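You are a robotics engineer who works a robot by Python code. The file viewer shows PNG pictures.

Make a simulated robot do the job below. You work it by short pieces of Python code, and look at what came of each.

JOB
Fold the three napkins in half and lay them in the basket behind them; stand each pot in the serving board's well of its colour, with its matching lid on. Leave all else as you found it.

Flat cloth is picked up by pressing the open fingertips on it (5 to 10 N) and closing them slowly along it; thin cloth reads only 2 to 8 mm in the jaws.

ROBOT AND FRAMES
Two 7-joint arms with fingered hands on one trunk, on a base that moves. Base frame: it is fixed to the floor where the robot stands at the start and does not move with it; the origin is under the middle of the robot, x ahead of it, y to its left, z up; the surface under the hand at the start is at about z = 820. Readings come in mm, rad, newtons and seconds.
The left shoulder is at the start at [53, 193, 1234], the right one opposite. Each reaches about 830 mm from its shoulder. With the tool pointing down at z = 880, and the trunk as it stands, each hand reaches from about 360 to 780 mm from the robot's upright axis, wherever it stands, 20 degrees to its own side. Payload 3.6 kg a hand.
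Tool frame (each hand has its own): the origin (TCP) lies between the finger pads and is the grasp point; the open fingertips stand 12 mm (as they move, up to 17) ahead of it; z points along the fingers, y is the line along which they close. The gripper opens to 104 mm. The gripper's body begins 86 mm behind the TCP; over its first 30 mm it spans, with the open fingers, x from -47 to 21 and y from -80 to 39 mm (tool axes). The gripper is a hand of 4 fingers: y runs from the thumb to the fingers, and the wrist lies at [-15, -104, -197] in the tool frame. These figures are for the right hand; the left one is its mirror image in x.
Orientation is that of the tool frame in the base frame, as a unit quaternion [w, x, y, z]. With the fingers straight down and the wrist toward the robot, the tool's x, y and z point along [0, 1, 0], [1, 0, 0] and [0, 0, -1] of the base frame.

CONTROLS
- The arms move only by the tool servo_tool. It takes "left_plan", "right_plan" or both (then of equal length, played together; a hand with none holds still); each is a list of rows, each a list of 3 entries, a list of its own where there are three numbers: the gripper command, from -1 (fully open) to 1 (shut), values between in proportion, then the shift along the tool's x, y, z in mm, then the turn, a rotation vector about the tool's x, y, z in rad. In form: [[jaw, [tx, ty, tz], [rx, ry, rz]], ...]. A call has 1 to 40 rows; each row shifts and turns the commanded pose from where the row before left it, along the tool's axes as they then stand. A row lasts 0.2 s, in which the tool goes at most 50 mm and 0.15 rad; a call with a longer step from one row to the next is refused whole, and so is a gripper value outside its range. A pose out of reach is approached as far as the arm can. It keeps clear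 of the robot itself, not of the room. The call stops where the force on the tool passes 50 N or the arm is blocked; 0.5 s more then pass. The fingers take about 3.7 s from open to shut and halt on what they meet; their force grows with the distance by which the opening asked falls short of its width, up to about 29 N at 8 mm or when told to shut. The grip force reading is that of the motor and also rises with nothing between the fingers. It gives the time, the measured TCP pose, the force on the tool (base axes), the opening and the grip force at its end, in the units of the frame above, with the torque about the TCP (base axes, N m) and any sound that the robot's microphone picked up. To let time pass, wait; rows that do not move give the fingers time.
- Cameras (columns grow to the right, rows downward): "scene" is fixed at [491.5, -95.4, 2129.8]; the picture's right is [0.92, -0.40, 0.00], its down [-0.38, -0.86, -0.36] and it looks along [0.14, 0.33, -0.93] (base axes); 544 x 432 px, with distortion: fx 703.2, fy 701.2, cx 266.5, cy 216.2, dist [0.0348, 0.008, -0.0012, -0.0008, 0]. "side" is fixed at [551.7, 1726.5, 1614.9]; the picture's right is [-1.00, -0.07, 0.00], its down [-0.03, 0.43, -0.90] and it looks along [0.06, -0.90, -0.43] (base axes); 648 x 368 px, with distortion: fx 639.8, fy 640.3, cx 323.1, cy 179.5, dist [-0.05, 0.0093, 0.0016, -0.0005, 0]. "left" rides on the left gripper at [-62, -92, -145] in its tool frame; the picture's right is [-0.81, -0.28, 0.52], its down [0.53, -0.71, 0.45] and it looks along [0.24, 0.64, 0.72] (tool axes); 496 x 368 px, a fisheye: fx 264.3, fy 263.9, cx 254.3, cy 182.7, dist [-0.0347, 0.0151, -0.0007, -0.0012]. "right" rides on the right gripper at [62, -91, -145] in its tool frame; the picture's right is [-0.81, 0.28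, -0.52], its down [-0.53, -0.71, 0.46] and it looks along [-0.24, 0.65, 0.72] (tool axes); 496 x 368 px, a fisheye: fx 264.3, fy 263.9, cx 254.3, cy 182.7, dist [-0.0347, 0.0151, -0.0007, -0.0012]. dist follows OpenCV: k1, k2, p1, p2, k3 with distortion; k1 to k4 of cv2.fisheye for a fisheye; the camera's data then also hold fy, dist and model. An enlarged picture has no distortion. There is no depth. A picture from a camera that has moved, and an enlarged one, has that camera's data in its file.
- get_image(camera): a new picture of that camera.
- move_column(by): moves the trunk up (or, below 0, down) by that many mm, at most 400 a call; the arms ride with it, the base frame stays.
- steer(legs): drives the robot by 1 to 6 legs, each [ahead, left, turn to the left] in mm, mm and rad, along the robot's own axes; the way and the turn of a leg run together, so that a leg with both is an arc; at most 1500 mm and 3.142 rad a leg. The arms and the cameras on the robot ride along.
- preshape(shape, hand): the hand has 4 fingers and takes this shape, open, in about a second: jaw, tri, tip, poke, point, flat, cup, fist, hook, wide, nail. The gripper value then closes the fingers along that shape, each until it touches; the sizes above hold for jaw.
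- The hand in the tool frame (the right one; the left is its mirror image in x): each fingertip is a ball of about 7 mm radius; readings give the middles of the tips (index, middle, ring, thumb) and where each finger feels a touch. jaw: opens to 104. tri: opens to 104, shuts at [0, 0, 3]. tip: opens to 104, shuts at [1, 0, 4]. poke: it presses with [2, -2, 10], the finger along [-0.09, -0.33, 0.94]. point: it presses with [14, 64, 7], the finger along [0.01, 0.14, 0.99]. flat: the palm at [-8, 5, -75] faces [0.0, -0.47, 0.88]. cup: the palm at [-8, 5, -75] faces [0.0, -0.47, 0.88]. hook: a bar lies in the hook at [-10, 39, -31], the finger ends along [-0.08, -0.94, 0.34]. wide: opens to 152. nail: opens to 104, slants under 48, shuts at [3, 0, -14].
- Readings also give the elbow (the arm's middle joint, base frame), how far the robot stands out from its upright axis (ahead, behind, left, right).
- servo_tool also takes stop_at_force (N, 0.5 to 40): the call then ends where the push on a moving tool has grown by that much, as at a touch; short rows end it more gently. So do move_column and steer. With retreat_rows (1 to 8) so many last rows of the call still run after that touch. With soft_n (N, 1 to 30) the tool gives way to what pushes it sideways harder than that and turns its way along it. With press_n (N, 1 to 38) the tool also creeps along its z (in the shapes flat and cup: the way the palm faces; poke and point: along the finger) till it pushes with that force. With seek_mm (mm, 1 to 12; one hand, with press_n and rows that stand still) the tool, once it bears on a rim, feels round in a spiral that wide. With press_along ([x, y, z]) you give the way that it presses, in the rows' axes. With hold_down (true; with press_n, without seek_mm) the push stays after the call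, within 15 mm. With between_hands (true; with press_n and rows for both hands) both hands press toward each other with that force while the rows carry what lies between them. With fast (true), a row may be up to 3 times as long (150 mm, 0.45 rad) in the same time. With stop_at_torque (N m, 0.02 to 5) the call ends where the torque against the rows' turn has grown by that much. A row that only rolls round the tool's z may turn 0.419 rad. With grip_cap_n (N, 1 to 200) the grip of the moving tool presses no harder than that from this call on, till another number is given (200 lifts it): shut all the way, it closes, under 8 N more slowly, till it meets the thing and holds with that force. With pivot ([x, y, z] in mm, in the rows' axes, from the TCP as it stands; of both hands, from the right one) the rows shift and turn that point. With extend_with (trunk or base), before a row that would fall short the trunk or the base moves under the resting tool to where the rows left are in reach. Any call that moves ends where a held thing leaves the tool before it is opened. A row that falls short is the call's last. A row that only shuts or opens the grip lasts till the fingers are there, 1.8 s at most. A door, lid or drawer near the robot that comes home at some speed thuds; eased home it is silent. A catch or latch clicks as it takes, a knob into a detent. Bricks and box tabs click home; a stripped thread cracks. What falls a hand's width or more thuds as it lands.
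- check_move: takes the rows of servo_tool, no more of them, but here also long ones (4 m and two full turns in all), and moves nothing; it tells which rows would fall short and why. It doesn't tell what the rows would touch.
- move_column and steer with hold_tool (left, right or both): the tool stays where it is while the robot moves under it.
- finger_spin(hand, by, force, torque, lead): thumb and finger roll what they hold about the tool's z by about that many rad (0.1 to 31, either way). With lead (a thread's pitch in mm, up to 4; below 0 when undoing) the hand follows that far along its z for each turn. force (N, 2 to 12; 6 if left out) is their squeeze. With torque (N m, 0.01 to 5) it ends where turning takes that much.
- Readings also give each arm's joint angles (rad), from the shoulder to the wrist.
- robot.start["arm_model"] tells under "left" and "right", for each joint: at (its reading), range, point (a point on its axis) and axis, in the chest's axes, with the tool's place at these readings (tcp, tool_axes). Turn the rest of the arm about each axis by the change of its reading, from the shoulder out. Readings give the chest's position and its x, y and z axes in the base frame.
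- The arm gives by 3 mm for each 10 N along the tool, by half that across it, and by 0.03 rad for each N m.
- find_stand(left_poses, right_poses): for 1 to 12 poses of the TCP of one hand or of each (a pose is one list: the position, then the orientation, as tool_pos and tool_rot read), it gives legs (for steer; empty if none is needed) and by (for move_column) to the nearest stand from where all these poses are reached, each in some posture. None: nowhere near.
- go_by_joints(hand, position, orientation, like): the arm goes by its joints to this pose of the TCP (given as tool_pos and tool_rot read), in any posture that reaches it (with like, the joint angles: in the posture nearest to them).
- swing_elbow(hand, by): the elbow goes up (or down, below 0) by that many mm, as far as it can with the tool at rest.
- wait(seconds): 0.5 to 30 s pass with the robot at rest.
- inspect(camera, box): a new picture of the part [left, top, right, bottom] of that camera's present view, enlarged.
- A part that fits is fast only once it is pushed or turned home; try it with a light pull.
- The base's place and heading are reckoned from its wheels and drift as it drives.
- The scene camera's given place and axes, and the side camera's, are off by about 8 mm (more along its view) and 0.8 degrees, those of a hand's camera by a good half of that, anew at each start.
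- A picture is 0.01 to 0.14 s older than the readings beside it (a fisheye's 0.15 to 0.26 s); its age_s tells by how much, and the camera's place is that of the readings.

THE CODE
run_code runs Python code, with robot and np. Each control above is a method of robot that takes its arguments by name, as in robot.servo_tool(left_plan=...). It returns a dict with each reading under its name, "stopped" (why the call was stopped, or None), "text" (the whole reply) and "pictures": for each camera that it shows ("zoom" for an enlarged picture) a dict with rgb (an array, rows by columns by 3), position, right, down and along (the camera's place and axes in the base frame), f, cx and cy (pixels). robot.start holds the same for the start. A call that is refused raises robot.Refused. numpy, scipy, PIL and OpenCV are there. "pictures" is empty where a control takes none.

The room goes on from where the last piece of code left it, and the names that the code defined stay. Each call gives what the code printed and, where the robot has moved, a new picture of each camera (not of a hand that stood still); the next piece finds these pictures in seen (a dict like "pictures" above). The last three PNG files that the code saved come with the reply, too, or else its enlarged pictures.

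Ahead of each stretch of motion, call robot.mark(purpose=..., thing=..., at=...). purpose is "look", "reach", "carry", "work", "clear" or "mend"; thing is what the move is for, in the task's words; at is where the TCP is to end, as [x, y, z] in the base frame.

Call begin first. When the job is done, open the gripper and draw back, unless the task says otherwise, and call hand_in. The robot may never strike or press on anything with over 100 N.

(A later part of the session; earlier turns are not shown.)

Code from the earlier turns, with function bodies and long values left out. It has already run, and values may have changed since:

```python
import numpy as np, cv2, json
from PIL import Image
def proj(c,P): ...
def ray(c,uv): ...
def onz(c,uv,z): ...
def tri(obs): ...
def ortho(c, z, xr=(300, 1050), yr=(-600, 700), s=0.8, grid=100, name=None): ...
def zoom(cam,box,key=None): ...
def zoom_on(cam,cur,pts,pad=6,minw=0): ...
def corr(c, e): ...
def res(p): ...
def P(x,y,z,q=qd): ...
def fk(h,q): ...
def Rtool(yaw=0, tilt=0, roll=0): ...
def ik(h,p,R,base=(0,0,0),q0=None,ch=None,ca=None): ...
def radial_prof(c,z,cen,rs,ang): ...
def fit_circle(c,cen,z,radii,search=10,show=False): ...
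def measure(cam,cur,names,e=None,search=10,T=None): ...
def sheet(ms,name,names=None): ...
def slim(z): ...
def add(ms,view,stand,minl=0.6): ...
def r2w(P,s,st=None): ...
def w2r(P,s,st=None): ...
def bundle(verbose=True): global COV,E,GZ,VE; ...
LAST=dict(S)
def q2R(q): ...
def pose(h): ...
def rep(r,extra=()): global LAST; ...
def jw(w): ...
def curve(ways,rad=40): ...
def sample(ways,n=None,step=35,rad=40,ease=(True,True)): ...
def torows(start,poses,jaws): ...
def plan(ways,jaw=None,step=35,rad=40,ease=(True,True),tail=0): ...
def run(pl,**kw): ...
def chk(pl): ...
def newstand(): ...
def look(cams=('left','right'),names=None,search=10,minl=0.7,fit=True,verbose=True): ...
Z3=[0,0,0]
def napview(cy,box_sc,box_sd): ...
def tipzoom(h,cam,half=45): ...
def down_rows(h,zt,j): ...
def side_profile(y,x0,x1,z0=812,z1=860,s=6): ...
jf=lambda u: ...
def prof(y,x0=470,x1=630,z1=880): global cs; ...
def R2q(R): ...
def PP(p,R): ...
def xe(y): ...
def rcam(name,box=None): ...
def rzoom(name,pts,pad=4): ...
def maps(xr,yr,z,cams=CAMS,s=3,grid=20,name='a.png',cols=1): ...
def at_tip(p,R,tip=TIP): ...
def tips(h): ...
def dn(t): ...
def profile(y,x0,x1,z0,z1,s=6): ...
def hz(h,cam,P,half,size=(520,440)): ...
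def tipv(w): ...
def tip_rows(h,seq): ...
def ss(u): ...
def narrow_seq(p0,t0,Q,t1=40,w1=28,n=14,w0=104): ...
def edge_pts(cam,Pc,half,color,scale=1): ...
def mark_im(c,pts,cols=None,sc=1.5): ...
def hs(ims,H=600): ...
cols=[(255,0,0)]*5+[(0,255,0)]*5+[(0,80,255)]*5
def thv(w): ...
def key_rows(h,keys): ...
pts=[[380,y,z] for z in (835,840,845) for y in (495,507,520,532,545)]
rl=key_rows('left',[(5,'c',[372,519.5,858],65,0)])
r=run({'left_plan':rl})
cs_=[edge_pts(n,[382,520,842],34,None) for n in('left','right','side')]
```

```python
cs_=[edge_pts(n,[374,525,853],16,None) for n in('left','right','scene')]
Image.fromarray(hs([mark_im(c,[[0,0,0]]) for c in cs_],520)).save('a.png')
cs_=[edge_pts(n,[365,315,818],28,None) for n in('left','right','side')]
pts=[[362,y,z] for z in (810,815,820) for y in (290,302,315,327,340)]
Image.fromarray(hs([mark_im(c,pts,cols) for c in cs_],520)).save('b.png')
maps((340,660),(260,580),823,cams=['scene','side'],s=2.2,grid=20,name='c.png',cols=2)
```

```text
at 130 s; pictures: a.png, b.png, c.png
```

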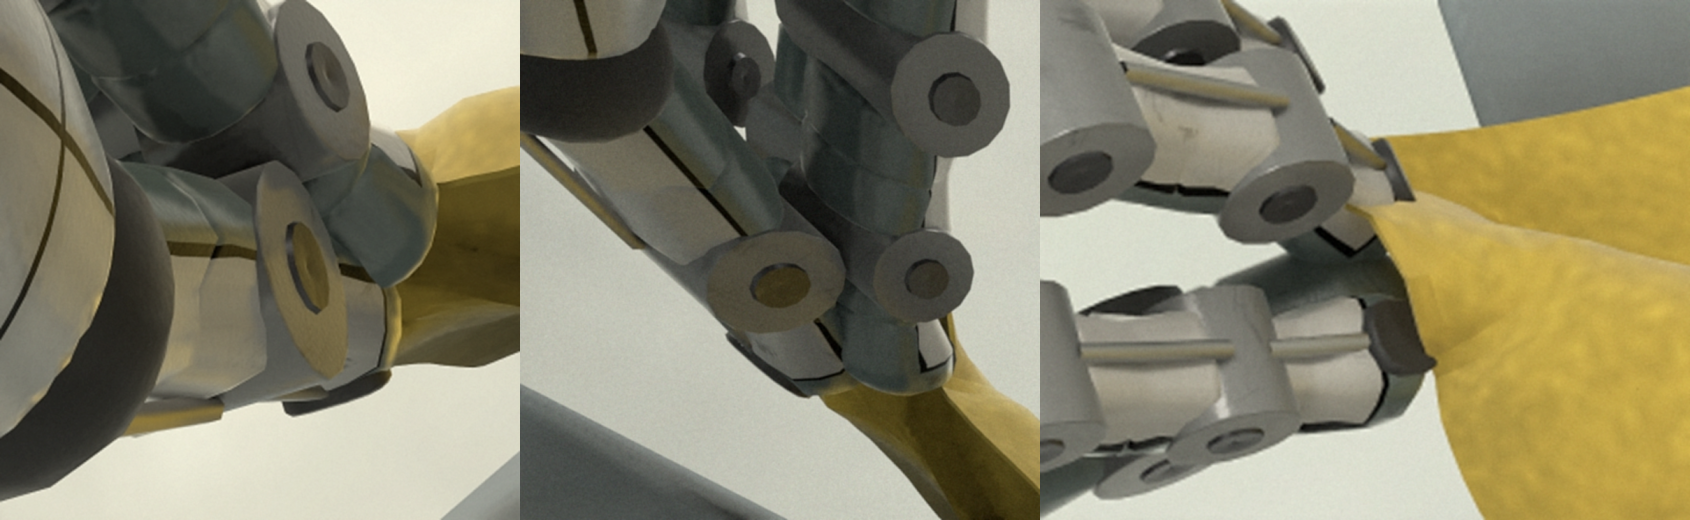

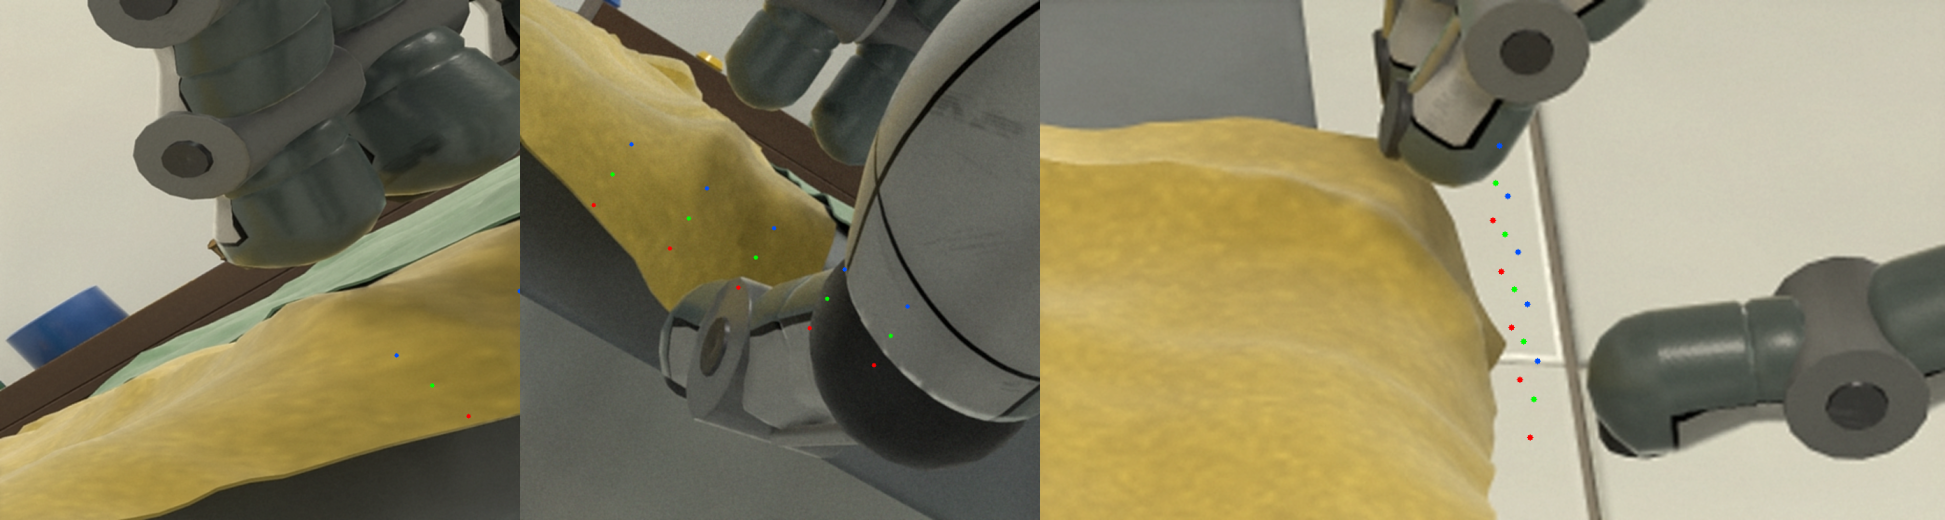

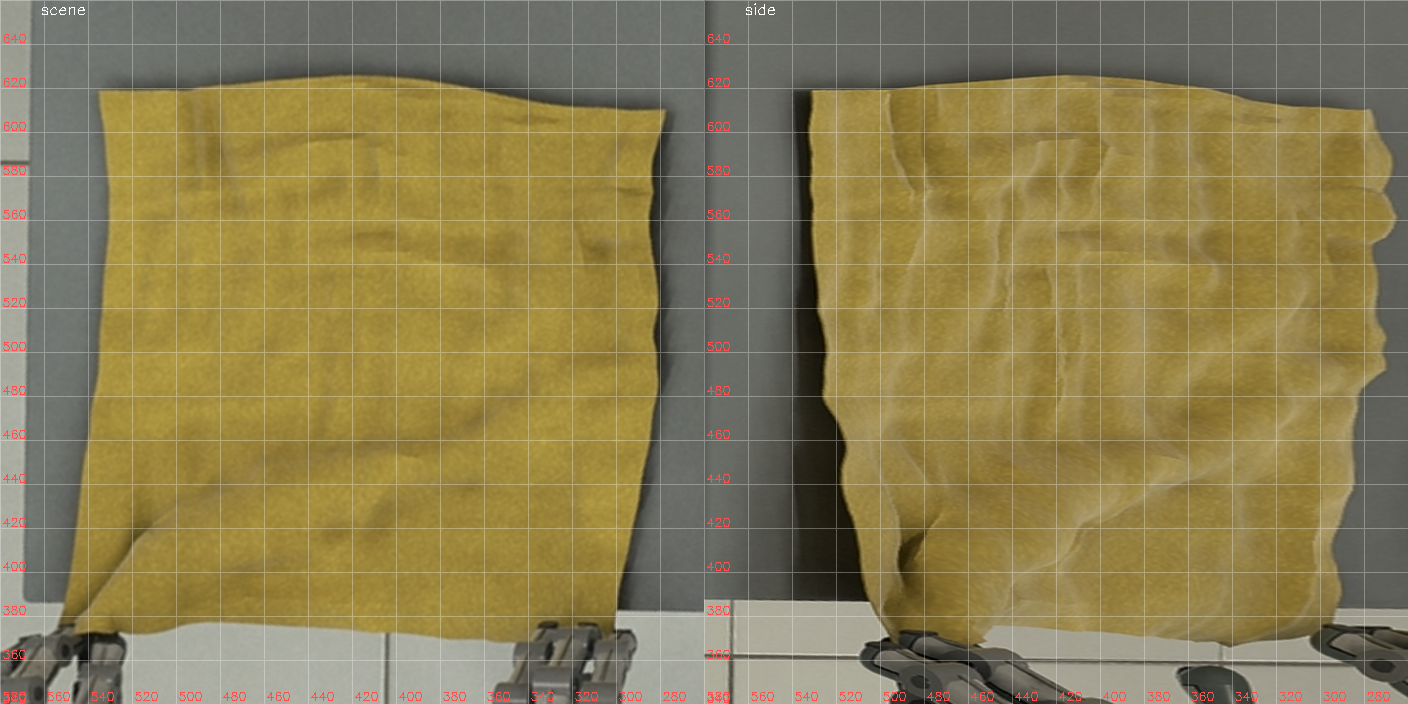

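```python
robot.mark(purpose='work',thing='yellow napkin',at=[375,323,834])
rr=key_rows('right',[(5,'t',[352,323,783],65,48),(4,'t',[378,323,783],65,48),(2,'t',[377,323,789],65,48),(2,'t',[372.5,323,795],65,44),(5,'t',[371,323,820],65,30)])
pl={'right_plan':rr}
c=chk(pl)
if 'every row' in c['text']:
    r=run(pl); print(tips('right'))
    cs_=[edge_pts(n,[368,320,830],28,None) for n in('left','right','side','scene')]
    pts=[[362,y,z] for z in (825,830,835) for y in (299,311,323,335,347)]
    Image.fromarray(hs([mark_im(c,pts,cols) for c in cs_[:2]],600)).save('a.png')
    Image.fromarray(hs([mark_im(c,pts,cols) for c in cs_[2:]],520)).save('b.png')
```

```text
check: every row is in reach
right fingertips at the last pose, as now bent (base frame): [[391.0, 329.0, 860.0], [391.0, 312.0, 860.0], [389.0, 295.0, 862.0], [371.0, 322.0, 820.0]]
t 134.4 stopped: None | base [-16.5, 304.0, -0.005]
  left [371.3, 520.1, 858.0] z [ 0.906  0.002 -0.424] y [0.424 0.    0.906] F [0.3, -0.2, 0.1] w 0.0 g 8.4
  right [377.9, 323.4, 841.4] z [ 0.904  0.003 -0.427] y [0.427 0.007 0.904] F [-0.5, 0.2, -0.3] w 29.6 g 0.2
   right joints allow a turn about the tool's z of [1.745, -4.712]
[[392.  329.2 859. ]
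 [390.6 312.9 859.5]
 [388.4 295.8 861.5]
 [370.9 323.4 818.7]]
at 135 s; pictures: scene, right, side, a.png, b.png
```

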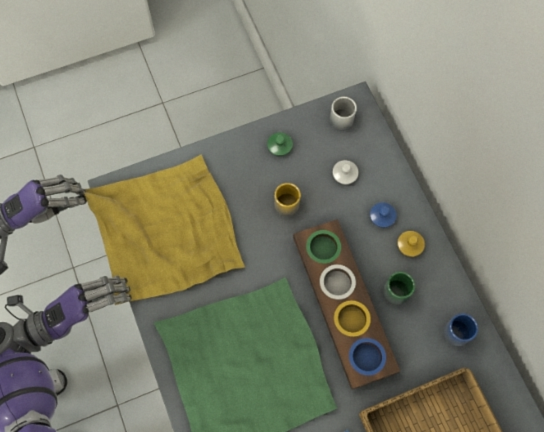

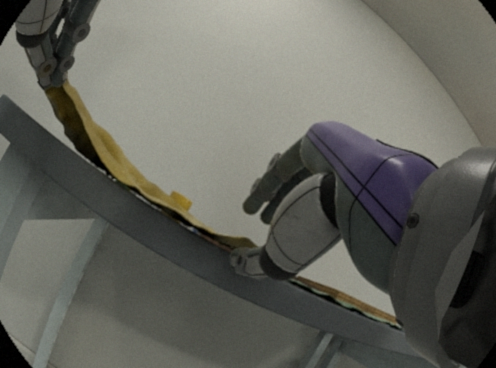

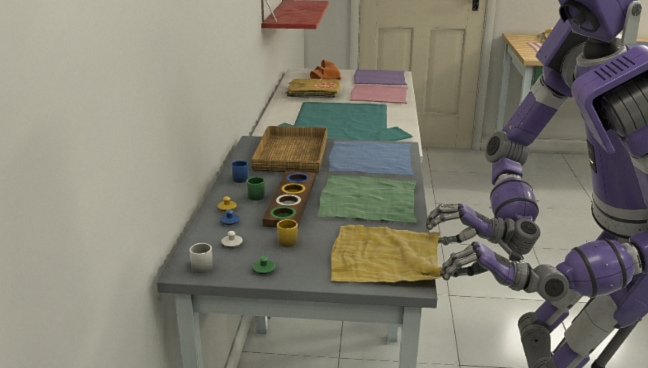

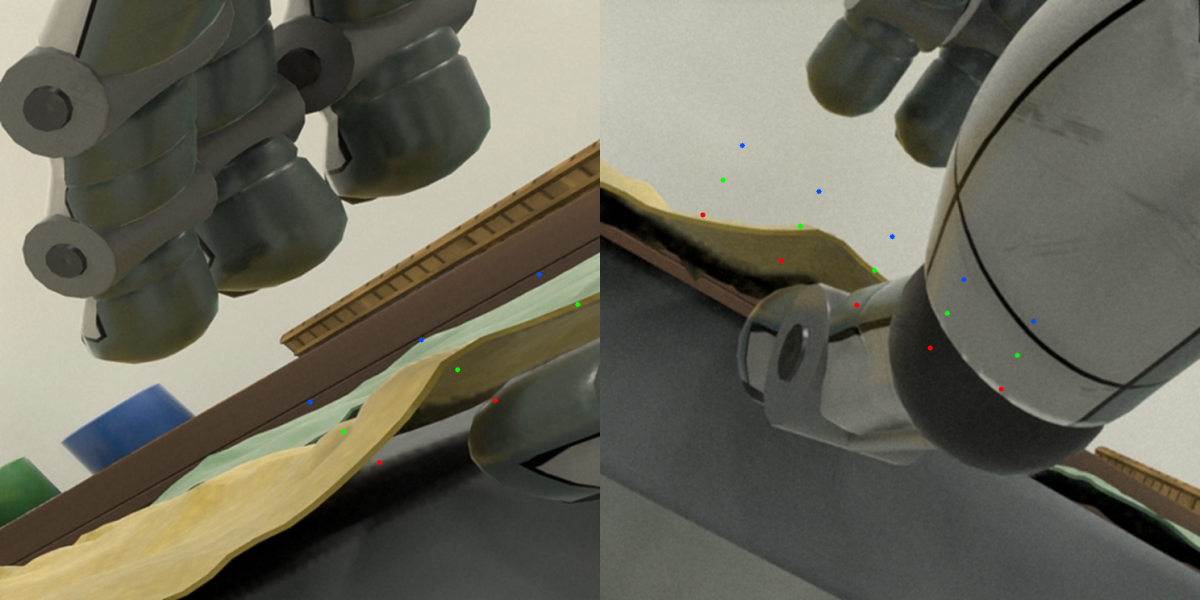

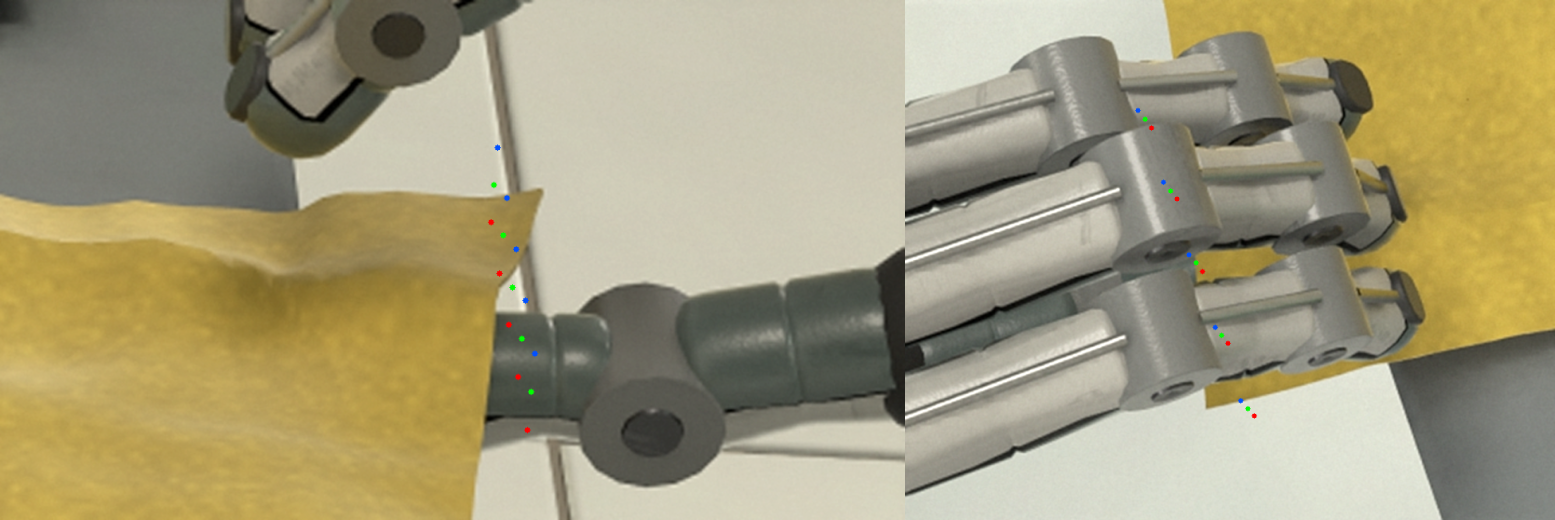

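```python
rr=key_rows('right',[(6,'c',[372.7,324,833],65,0)])+[[1.,Z3,Z3]]*3
r=run({'right_plan':rr},grip_cap_n=8); print(tips('right'),r['right_fingertips'])
cs_=[edge_pts(n,[370,322,832],22,None) for n in('left','right','side')]
Image.fromarray(hs([mark_im(c,[[0,0,0]]) for c in cs_],520)).save('a.png')
rr=key_rows('right',[(5,'c',[362,324,858],65,0)])
r=run({'right_plan':rr}); print(tips('right'),r['right_fingertips'])
cs_=[edge_pts(n,[366,322,852],26,None) for n in('left','right','side','scene')]
Image.fromarray(hs([mark_im(c,[[0,0,0]]) for c in cs_],420)).save('b.png')
```

```text
t 136.8 stopped: None | base [-16.5, 304.0, -0.005]
  left [371.3, 520.1, 858.0] z [ 0.906  0.002 -0.424] y [0.424 0.    0.906] F [0.2, -0.2, 0.1] w 0.0 g 8.5
  right [372.3, 323.6, 833.7] z [ 0.908 -0.002 -0.418] y [ 0.418 -0.     0.908] F [-0.6, 0.2, -0.1] w 0.0 g 7.8
   left_mean force [0.26, -0.24, 0.17]
   right_mean force [-0.55, 0.1, -0.05]
   right joints allow a turn about the tool's z of [1.571, -4.712]
[[376.7 329.5 834.2]
 [377.9 312.6 832.5]
 [371.7 295.4 832.4]
 [372.5 323.1 824.7]] [[5.9, 2.3, 3.8], [-11.0, 1.2, 5.6], [-28.2, -1.4, 0.0], [-0.5, -8.1, 4.0]]
t 138.3 stopped: None | base [-16.5, 304.0, -0.005]
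  left [371.3, 520.1, 857.9] z [ 0.906  0.002 -0.424] y [0.424 0.    0.906] F [0.2, -0.2, 0.2] w 0.0 g 7.4
  right [361.8, 323.8, 857.4] z [ 0.905 -0.003 -0.425] y [ 0.425 -0.005  0.905] F [-0.5, 0.1, -0.4] w 0.0 g 8.7
   right joints allow a turn about the tool's z of [1.745, -4.538]
[[365.5 331.9 856.4]
 [367.3 312.8 856.1]
 [361.1 295.6 856. ]
 [362.  323.3 848.4]] [[8.1, 0.6, 3.8], [-11.0, 1.2, 5.6], [-28.2, -1.4, 0.0], [-0.5, -8.1, 4.0]]
at 138 s; pictures: scene, right, side, a.png
```

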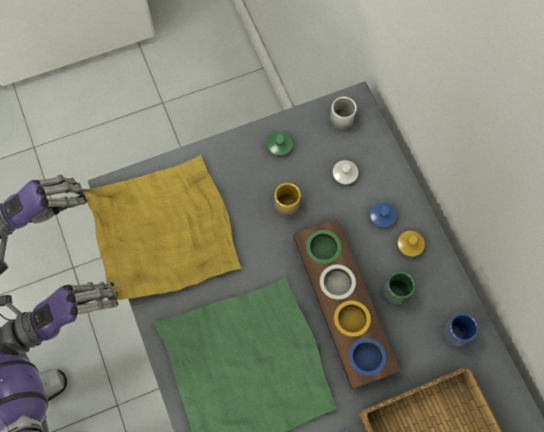

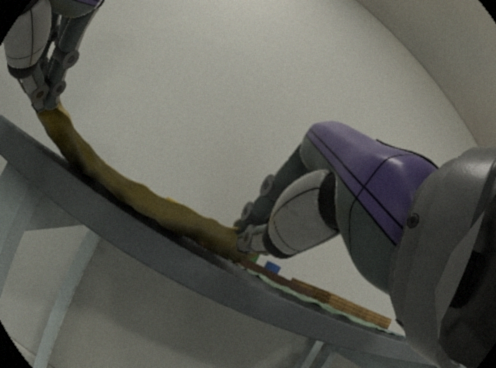

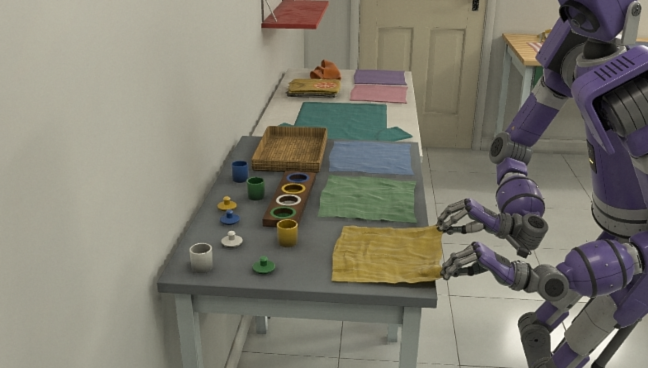

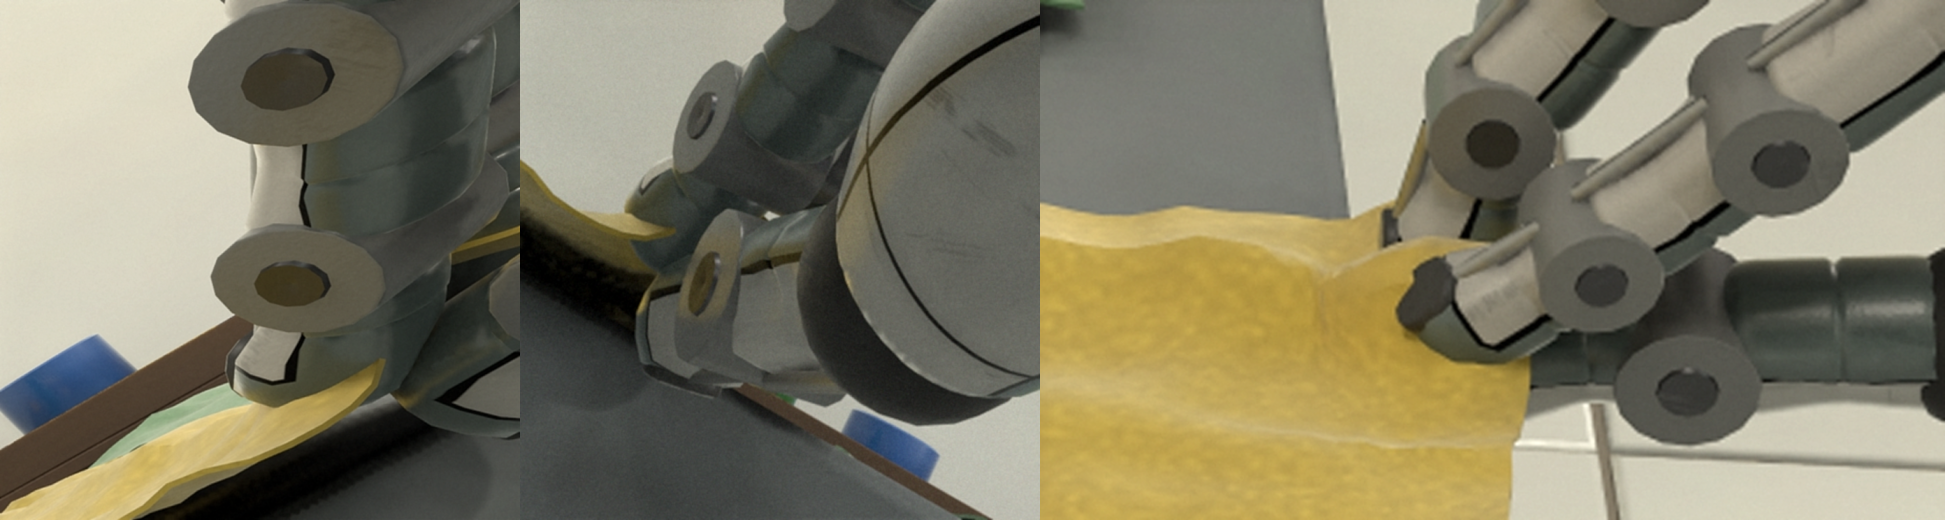

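```python
cs_=[edge_pts(n,[364,322,854],20,None) for n in('right','side','scene')]
Image.fromarray(hs([mark_im(c,[[0,0,0]]) for c in cs_],480)).save('g1.png')
cs_=[edge_pts(n,[374,525,853],20,None) for n in('left','side','scene')]
Image.fromarray(hs([mark_im(c,[[0,0,0]]) for c in cs_],480)).save('g2.png')
print(LAST['left_joint angles'],LAST['right_joint angles'],LAST['left_elbow'],LAST['right_elbow'])
```

```text
[-0.202, -0.021, 0.147, 1.855, -0.232, 0.522, 0.29] [0.801, 0.312, -1.761, 1.655, -1.374, -1.71, 1.834] [-115.9, 492.0, 957.0] [151.0, 41.0, 953.0]
at 138 s; pictures: g1.png, g2.png
```

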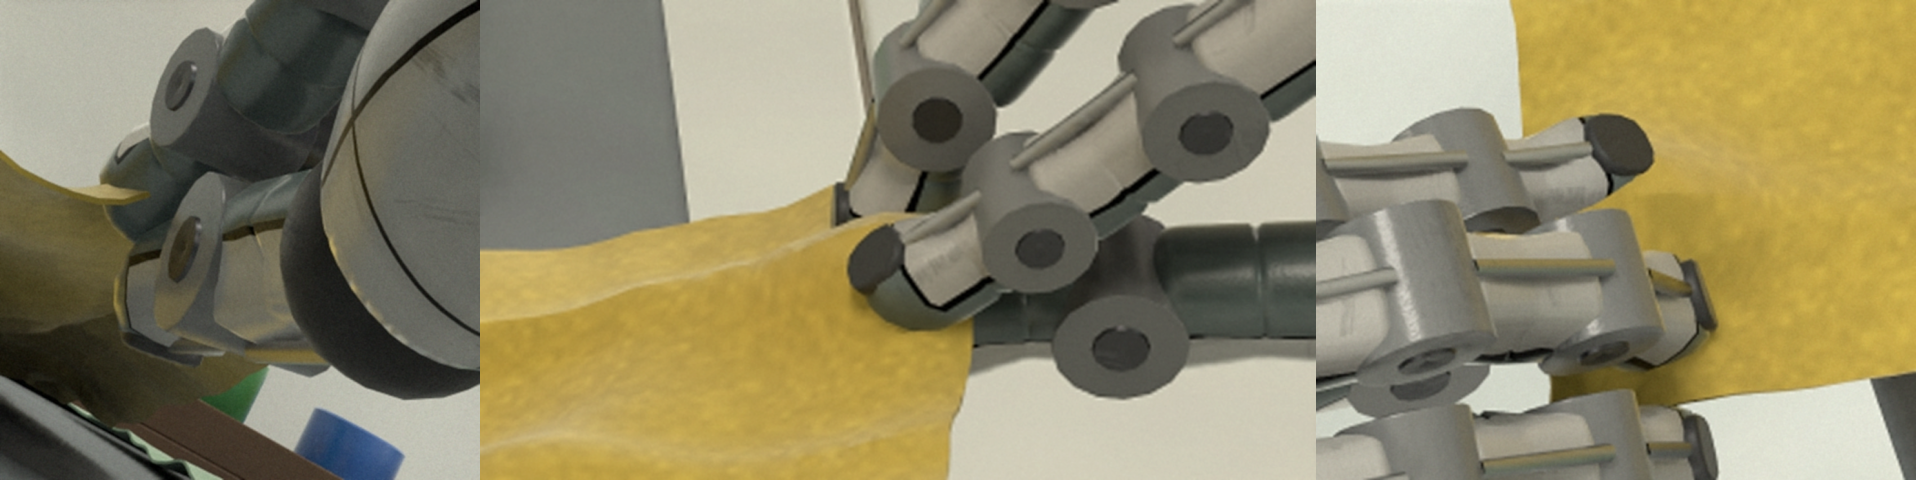

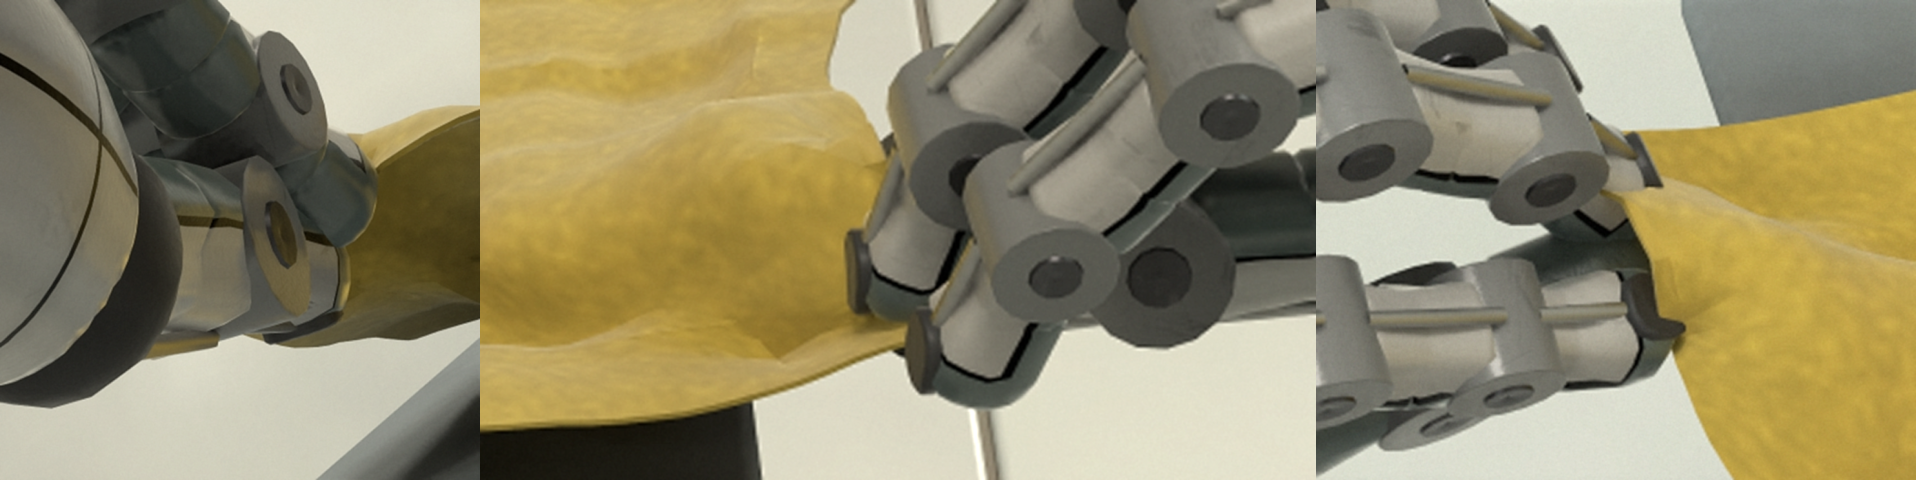

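```python
robot.mark(purpose='carry',thing='yellow napkin',at=[490,422,1120])
W=[(385,935,48),(435,1025,28),(490,1085,15),(495,1122,15)]
pl=plan({'left':[([x,526,z],Rtool(0,t)) for x,z,t in W],'right':[([x-3,318,z],Rtool(0,t)) for x,z,t in W]},jaw={'left':1.,'right':1.},step=24,rad=40)
c=chk(pl); print(len(pl['left_plan']))
if 'every row' in c['text']:
    r=run(pl); print(r['left_fingertips'],r['right_fingertips'],r['left_joint angles'],r['right_joint angles'])
    zoom('side',[280,60,480,300])
```

```text
check: left hand would fall short: row 8, 9, 10 (row 8: joint 4 at its end (1 is at the shoulder); short by 23.0 mm and 0.087 rad; another posture of the arm reaches the last pose; with extend_with the robot looks for a place from which the rows are in reach)
left fingertips at the last pose, as now bent (base frame): [[493.0, 518.0, 1120.0], [496.0, 535.0, 1118.0], [494.0, 552.0, 1123.0], [488.0, 526.0, 1117.0]]
right fingertips at the last pose, as now bent (base frame): [[494.0, 326.0, 1119.0], [494.0, 308.0, 1118.0], [491.0, 291.0, 1122.0], [485.0, 319.0, 1117.0]]
15
at 138 s; pictures: scene, side
```

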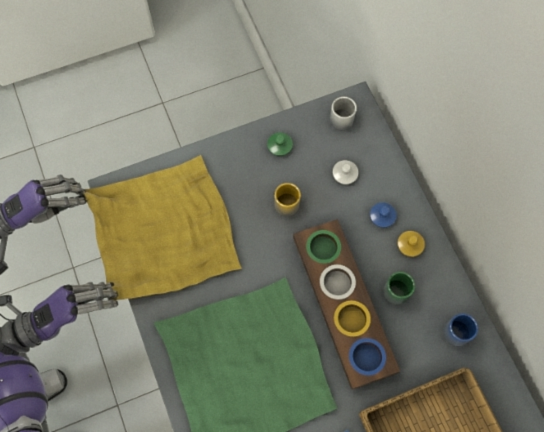

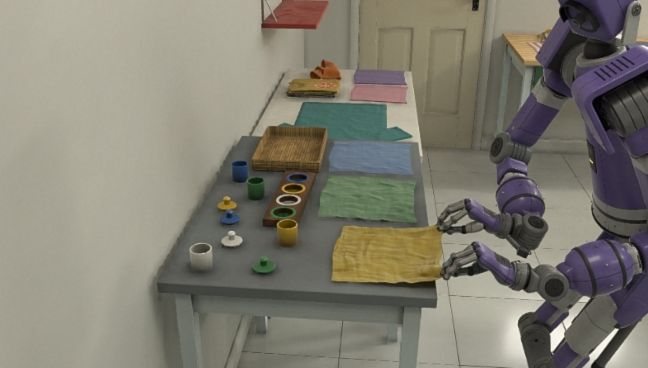

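```python
W=[(425,930,50),(495,1020,30),(545,1085,18),(550,1140,18)]
pl=plan({'left':[([x,526,z],Rtool(0,t)) for x,z,t in W],'right':[([x-3,318,z],Rtool(0,t)) for x,z,t in W]},jaw={'left':1.,'right':1.},step=24,rad=40)
c=chk(pl); print(len(pl['left_plan']))
if 'every row' in c['text']:
    r=run(pl); print(r['left_fingertips'],r['right_fingertips'],r['left_joint angles'],r['right_joint angles'])
    zoom('side',[280,60,480,300])
```

```text
check: every row is in reach
left fingertips at the last pose, as now bent (base frame): [[548.0, 518.0, 1138.0], [551.0, 535.0, 1136.0], [549.0, 552.0, 1141.0], [544.0, 526.0, 1135.0]]
right fingertips at the last pose, as now bent (base frame): [[549.0, 326.0, 1137.0], [549.0, 308.0, 1136.0], [546.0, 291.0, 1140.0], [540.0, 319.0, 1134.0]]
17
t 142.3 stopped: None | base [-16.5, 304.0, -0.005]
  left [548.2, 524.0, 1140.2] z [ 0.313 -0.004 -0.95 ] y [ 0.95  -0.007  0.313] F [0.2, -0.9, 0.2] w 0.0 g 8.5
  right [546.4, 319.5, 1140.3] z [ 0.312  0.005 -0.95 ] y [0.95  0.005 0.312] F [-0.5, 0.8, -0.4] w 0.0 g 7.5
   left joints allow a turn about the tool's z of [3.491, -0.524]
   right joints allow a turn about the tool's z of [0.349, -2.793]
[[-6.2, -0.6, 3.0], [11.2, 2.3, 5.0], [27.8, -0.4, -0.2], [3.0, -6.1, 4.1]] [[7.1, 1.6, 4.1], [-10.2, 1.5, 4.4], [-28.2, -1.4, 0.0], [-0.2, -6.8, 4.4]] [1.157, 0.461, -0.171, 2.04, 0.422, -1.742, 0.349] [1.604, 0.227, -0.976, 1.845, 0.36, -1.787, 1.031]
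at 143 s; pictures: scene, right, left, side, 570_zoom.png
```

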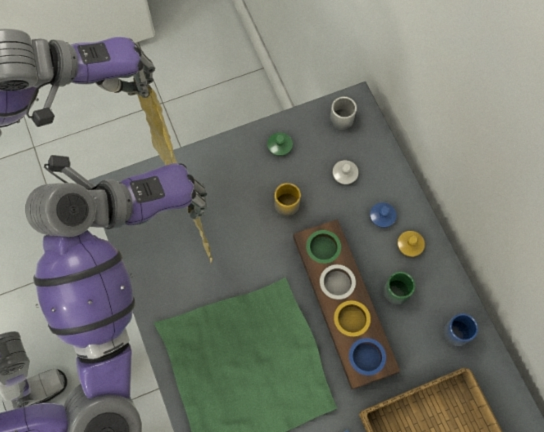

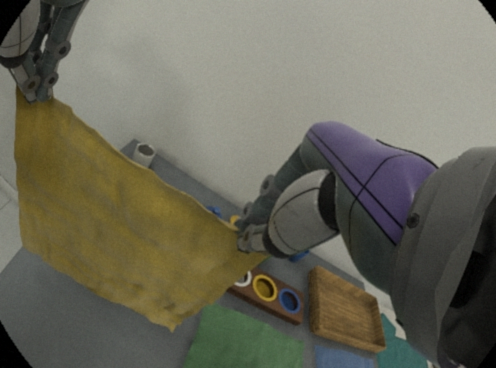

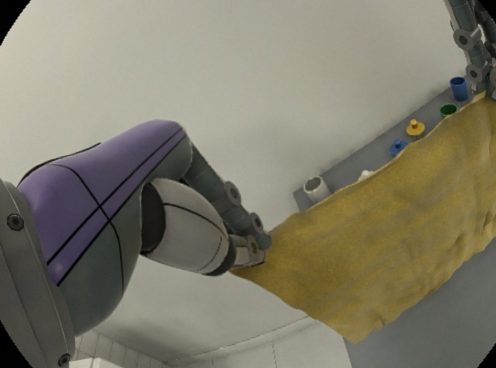

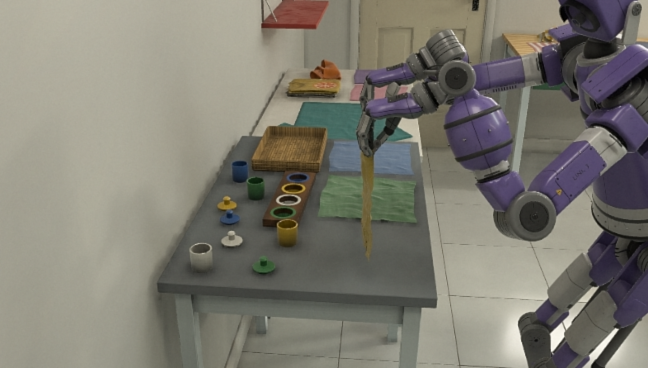

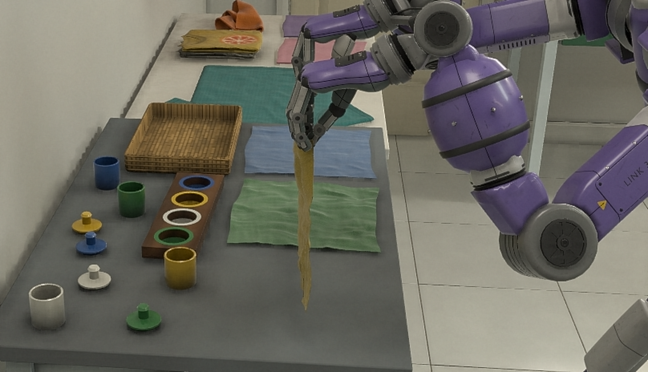

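```python
def front(x,yr,zr,cams=('left','right'),s=2,name='f.png'):
    ims=[]
    for n in cams:
        c=rcam(n); W=int((yr[1]-yr[0])*s);H=int((zr[1]-zr[0])*s); u,v=np.meshgrid(np.arange(W),np.arange(H))
        Pp=np.stack([np.full(u.shape,x),yr[1]-u/s,zr[1]-v/s],-1).reshape(-1,3); uv=proj(c,Pp).reshape(H,W,2).astype(np.float32)
        im=np.clip(cv2.remap(c['rgb'],uv[...,0],uv[...,1],cv2.INTER_CUBIC)*1.3,0,255).astype(np.uint8); ov=im.copy()
        for y in range(int(np.ceil(yr[0]/20))*20,int(yr[1]),20):
            uu=int((yr[1]-y)*s); cv2.line(ov,(uu,0),(uu,H),(255,255,255),1)
        for z in range(int(np.ceil(zr[0]/20))*20,int(zr[1]),20):
            vv=int((zr[1]-z)*s); cv2.line(ov,(0,vv),(W,vv),(255,255,255),1)
        im=cv2.addWeighted(ov,.25,im,.75,0)
        for y in range(int(np.ceil(yr[0]/20))*20,int(yr[1]),20): cv2.putText(im,str(y),(int((yr[1]-y)*s)+1,H-4),0,0.35,(255,60,60),1)
        for z in range(int(np.ceil(zr[0]/20))*20,int(zr[1]),20): cv2.putText(im,str(z),(2,int((zr[1]-z)*s)-2),0,0.35,(255,60,60),1)
        ims.append(im)
    Image.fromarray(np.hstack(ims)).save(name)
front(547,(260,580),(850,1170))
ys=(-104,-308)
ps=[(730,1140,18),(735,1090,18),(860,965,25),(800,930,30),(740,850,35)]
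print(robot.find_stand(left_poses=[PP([x,ys[0],z],Rtool(0,t)) for x,z,t in ps],right_poses=[PP([x,ys[1],z],Rtool(0,t)) for x,z,t in ps])['text'])
for base in [(130,-110,0),(150,-130,0),(150,-200,0)]:
    print(base)
    for x,z,t in ps:
        o=[]
        for h,y in zip(('left','right'),ys):
            e,q,el=ik(h,[x,y,z],Rtool(0,t),base); o.append(f"{e:5.1f} {q.round(1)} {el.round()}")
        print('  ',x,z,' | '.join(o))
```

```text
legs: [[150.0, -525.0, 0.0]]
by: -100.0
(130, -110, 0)
   730 1140   0.0 [ 1.5  0.2 -0.8  1.8  0.3 -1.7  0.9] [ 473.  124. 1124.] |   0.0 [ 1.3  0.5 -0.3  1.9  0.4 -1.7  0.4] [ 418. -434. 1075.]
   735 1090   0.0 [ 1.3  0.1 -0.7  1.8  0.1 -1.7  0.7] [ 447.   99. 1066.] |   0.0 [ 1.1  0.5 -0.3  1.9  0.4 -1.5  0.5] [ 396. -440. 1050.]
   860 965   0.0 [ 1.3  0.  -0.7  1.1 -0.1 -0.9  0.8] [ 443.   70. 1061.] |   0.0 [ 1.2  0.4 -0.5  1.3  0.2 -0.8  0.5] [ 410. -406. 1045.]
   800 930   0.0 [ 1.   0.  -0.7  1.4 -0.4 -1.   0.8] [382.  79. 992.] |   0.0 [ 0.9  0.5 -0.6  1.6  0.  -0.8  0.7] [ 351. -444. 1011.]
   740 850   0.0 [ 0.6 -0.1 -0.5  1.5 -0.8 -0.7  0.9] [288.  50. 941.] |   0.0 [ 0.6  0.5 -0.5  1.6 -0.4 -0.6  1. ] [ 278. -442.  971.]
(150, -130, 0)
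   730 1140   0.0 [ 1.5  0.3 -0.8  1.9  0.3 -1.8  0.9] [ 487.  123. 1117.] |   0.0 [ 1.2  0.4 -0.3  2.   0.4 -1.7  0.5] [ 438. -444. 1068.]
   735 1090   0.0 [ 1.3  0.2 -0.7  1.9  0.1 -1.7  0.7] [ 460.  103. 1061.] |   0.0 [ 1.1  0.5 -0.4  2.   0.3 -1.6  0.5] [ 414. -452. 1043.]
   860 965   0.0 [ 1.1  0.  -0.5  1.3 -0.2 -1.   0.6] [ 438.   49. 1028.] |   0.0 [ 1.1  0.4 -0.6  1.4  0.2 -0.9  0.6] [ 421. -430. 1037.]
   800 930   0.0 [ 0.9  0.1 -0.6  1.5 -0.4 -1.   0.8] [383.  75. 978.] |   0.0 [ 0.9  0.5 -0.6  1.7 -0.  -0.8  0.8] [ 362. -464. 1005.]
   740 850   0.0 [ 0.5 -0.1 -0.4  1.6 -0.7 -0.6  0.7] [277.  28. 932.] |   0.0 [ 0.6  0.5 -0.6  1.7 -0.4 -0.7  1.1] [ 291. -467.  971.]
(150, -200, 0)
   730 1140   0.0 [ 1.3  0.3 -0.5  2.   0.2 -1.8  0.6] [ 463.   66. 1076.] |   0.0 [ 1.3  0.3 -0.5  2.   0.2 -1.8  0.6] [ 459. -468. 1071.]
   735 1090   0.0 [ 1.2  0.3 -0.5  2.   0.1 -1.7  0.5] [ 437.   58. 1037.] |   0.0 [ 1.2  0.4 -0.6  2.   0.2 -1.7  0.6] [ 438. -492. 1054.]
   860 965   0.0 [ 1.2  0.2 -0.7  1.4  0.  -1.   0.7] [ 437.   51. 1035.] |   0.0 [ 1.2  0.3 -0.7  1.4  0.1 -1.   0.7] [ 439. -471. 1044.]
   800 930   0.0 [ 0.8  0.1 -0.4  1.6 -0.2 -0.9  0.5] [355.  14. 961.] |   0.0 [ 1.   0.4 -0.7  1.6 -0.2 -1.   0.9] [ 385. -498. 1002.]
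   740 850   0.0 [ 0.5 -0.1 -0.1  1.7 -0.4 -0.5  0.3] [256. -49. 928.] |   0.0 [ 0.7  0.4 -0.8  1.7 -0.5 -0.8  1.2] [ 319. -507.  967.]
at 143 s; pictures: scene, side, f.png
```

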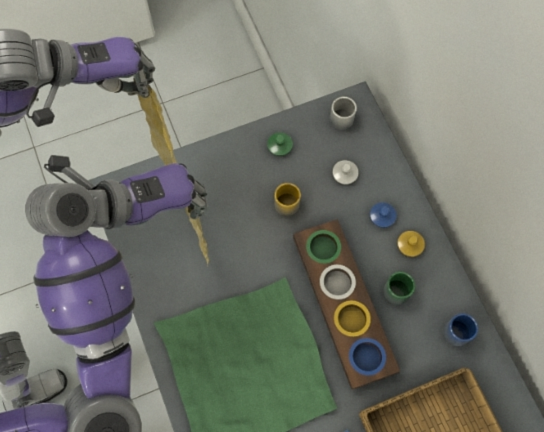

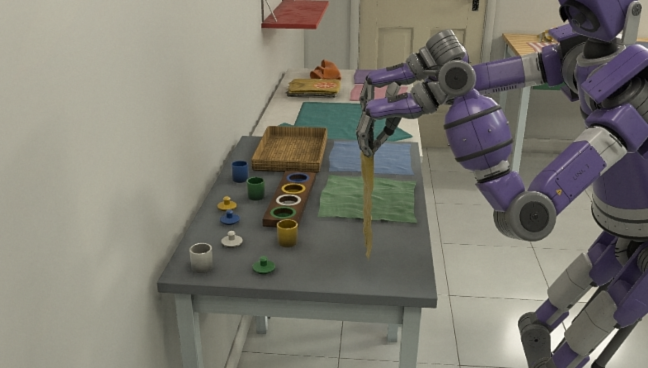

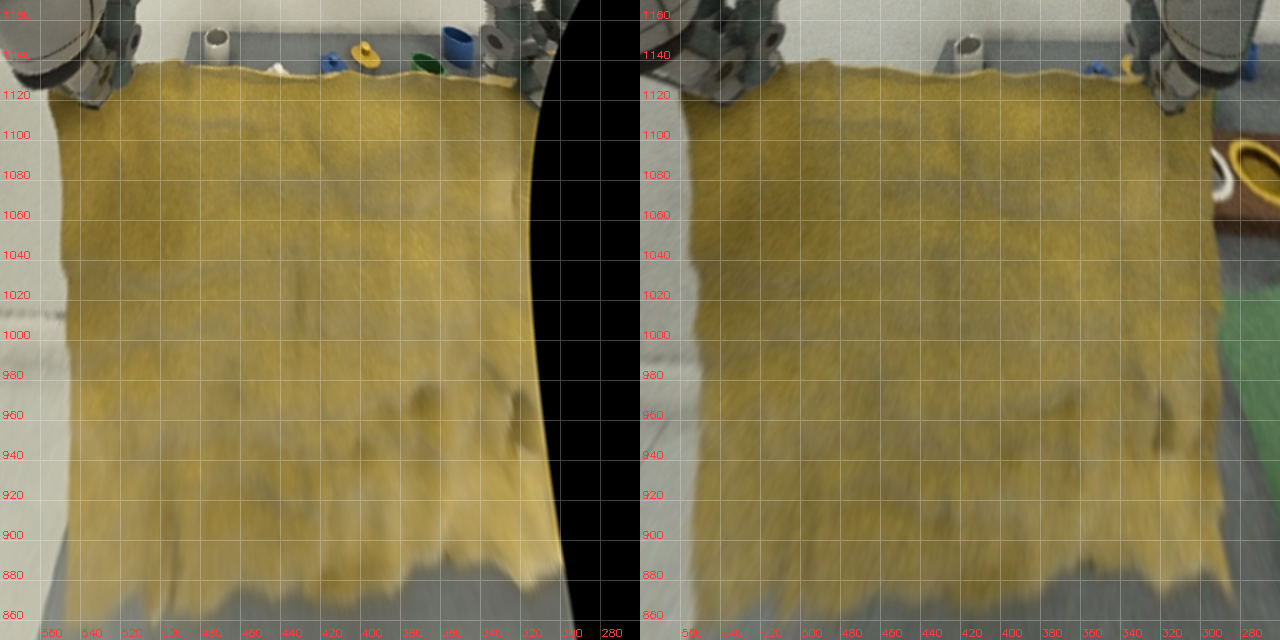

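```python
robot.mark(purpose='carry',thing='yellow napkin',at=[708,-18,1140])
r=run({'left_plan':[[1.,[-2.5,0,0],Z3]],'right_plan':[[1.,[2.5,0,0],Z3]]})
r=rep(robot.steer(legs=[[162,-440,0]]))
STAND=newstand()
ms=look(search=14)
```

```text
t 143.8 stopped: None | base [-16.5, 304.0, -0.005]
  left [548.4, 522.0, 1140.3] z [ 0.315 -0.004 -0.949] y [ 0.949 -0.008  0.316] F [0.3, -0.2, 0.2] w 0.0 g 7.8
  right [546.4, 321.4, 1140.2] z [ 0.311  0.005 -0.95 ] y [0.95  0.004 0.311] F [-0.5, 0.2, -0.4] w 0.0 g 7.4
   left joints allow a turn about the tool's z of [3.491, -0.524]
   right joints allow a turn about the tool's z of [0.349, -2.793]
t 148.2 stopped: None | base [145.2, -132.0, 0.003]
  left [711.7, 91.3, 1140.5] z [ 0.316  0.    -0.949] y [0.949 0.    0.316] F [0.4, -0.2, 0.3] w 0.0 g 8.1
  right [711.0, -108.6, 1140.1] z [ 0.313  0.007 -0.95 ] y [0.95  0.01  0.313] F [-0.5, 0.1, -0.2] w 0.0 g 8.4
cost 42.4 n 341 g [842.9  870.71 828.18 823.38  33.58  25.    26.  ]
scene [-0.1 -3.7  8.3] [-0.11 -0.12 -0.6 ]
side [-2.2  0.5 -5. ] [ 0.76 -0.02 -0.25]
left [ 2.  -2.4 11.2] [ 0.26 -0.11  0.39]
right [ -0.8   0.1 -12.6] [ 0.33  0.29 -0.01]
stand 1 [2.7 4. ] -0.06
stand 2 [-0.7  6. ] -0.22
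stand 3 [ 1.9 -2.6] -0.2
{'l_b': [901.2, 272.3, 828.2], 'l_g': [776.3, 494.9, 828.2], 'l_w': [872.5, 385.1, 828.2], 'l_y': [924.3, 197.5, 828.2], 'p_b': [923.7, 9.5, 870.7], 'p_g': [856.5, 123.6, 870.7], 'p_w': [918.7, 499.9, 870.7], 'p_y': [736.7, 369.6, 870.7], 'w_b': [747.1, 33.0, 842.9], 'w_g': [762.3, 254.3, 842.9], 'w_w': [757.2, 180.7, 842.9], 'w_y': [752.2, 106.8, 842.9]}
at 149 s; pictures: scene, right, left, side, m.png
```

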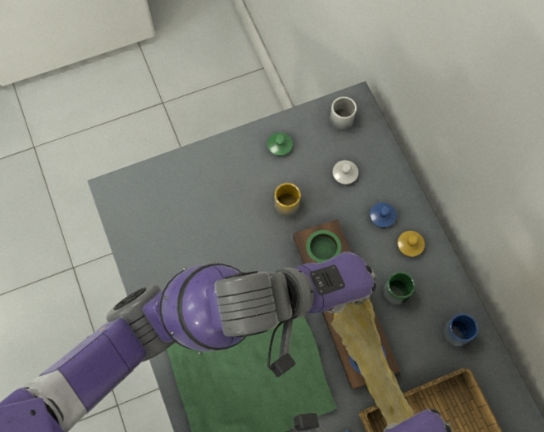

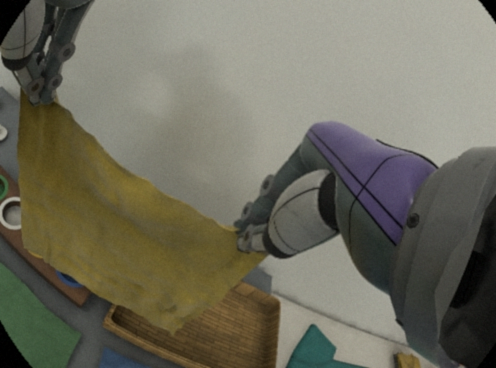

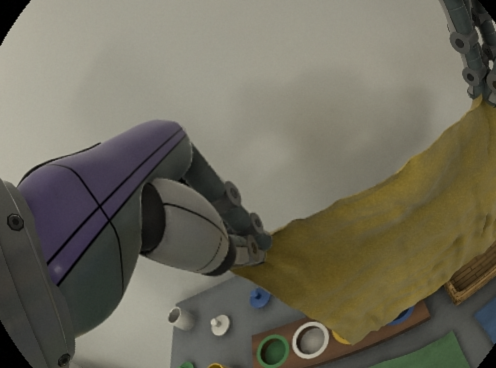

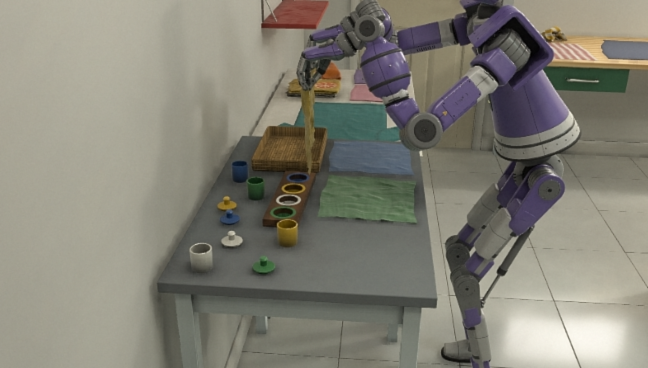

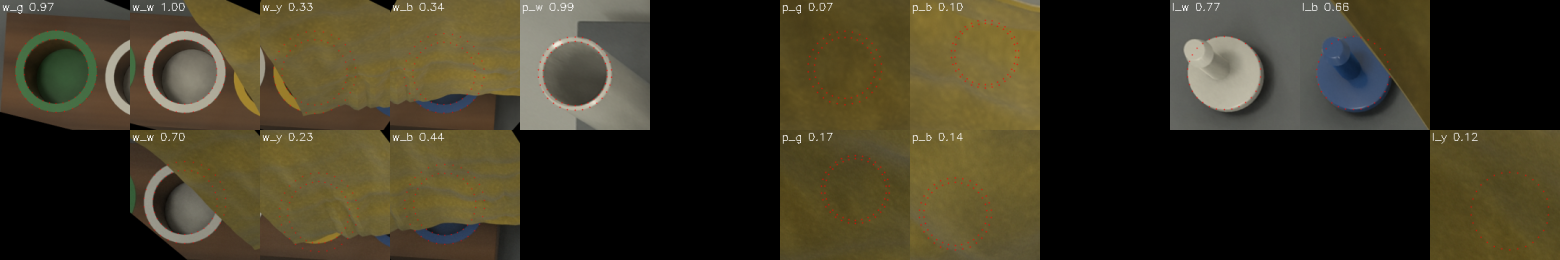

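```python
maps((660,930),(-390,-20),857,cams=['right','side','scene','left'],s=2,grid=20,name='a.png',cols=2)
```

```text
at 149 s; pictures: a.png
```

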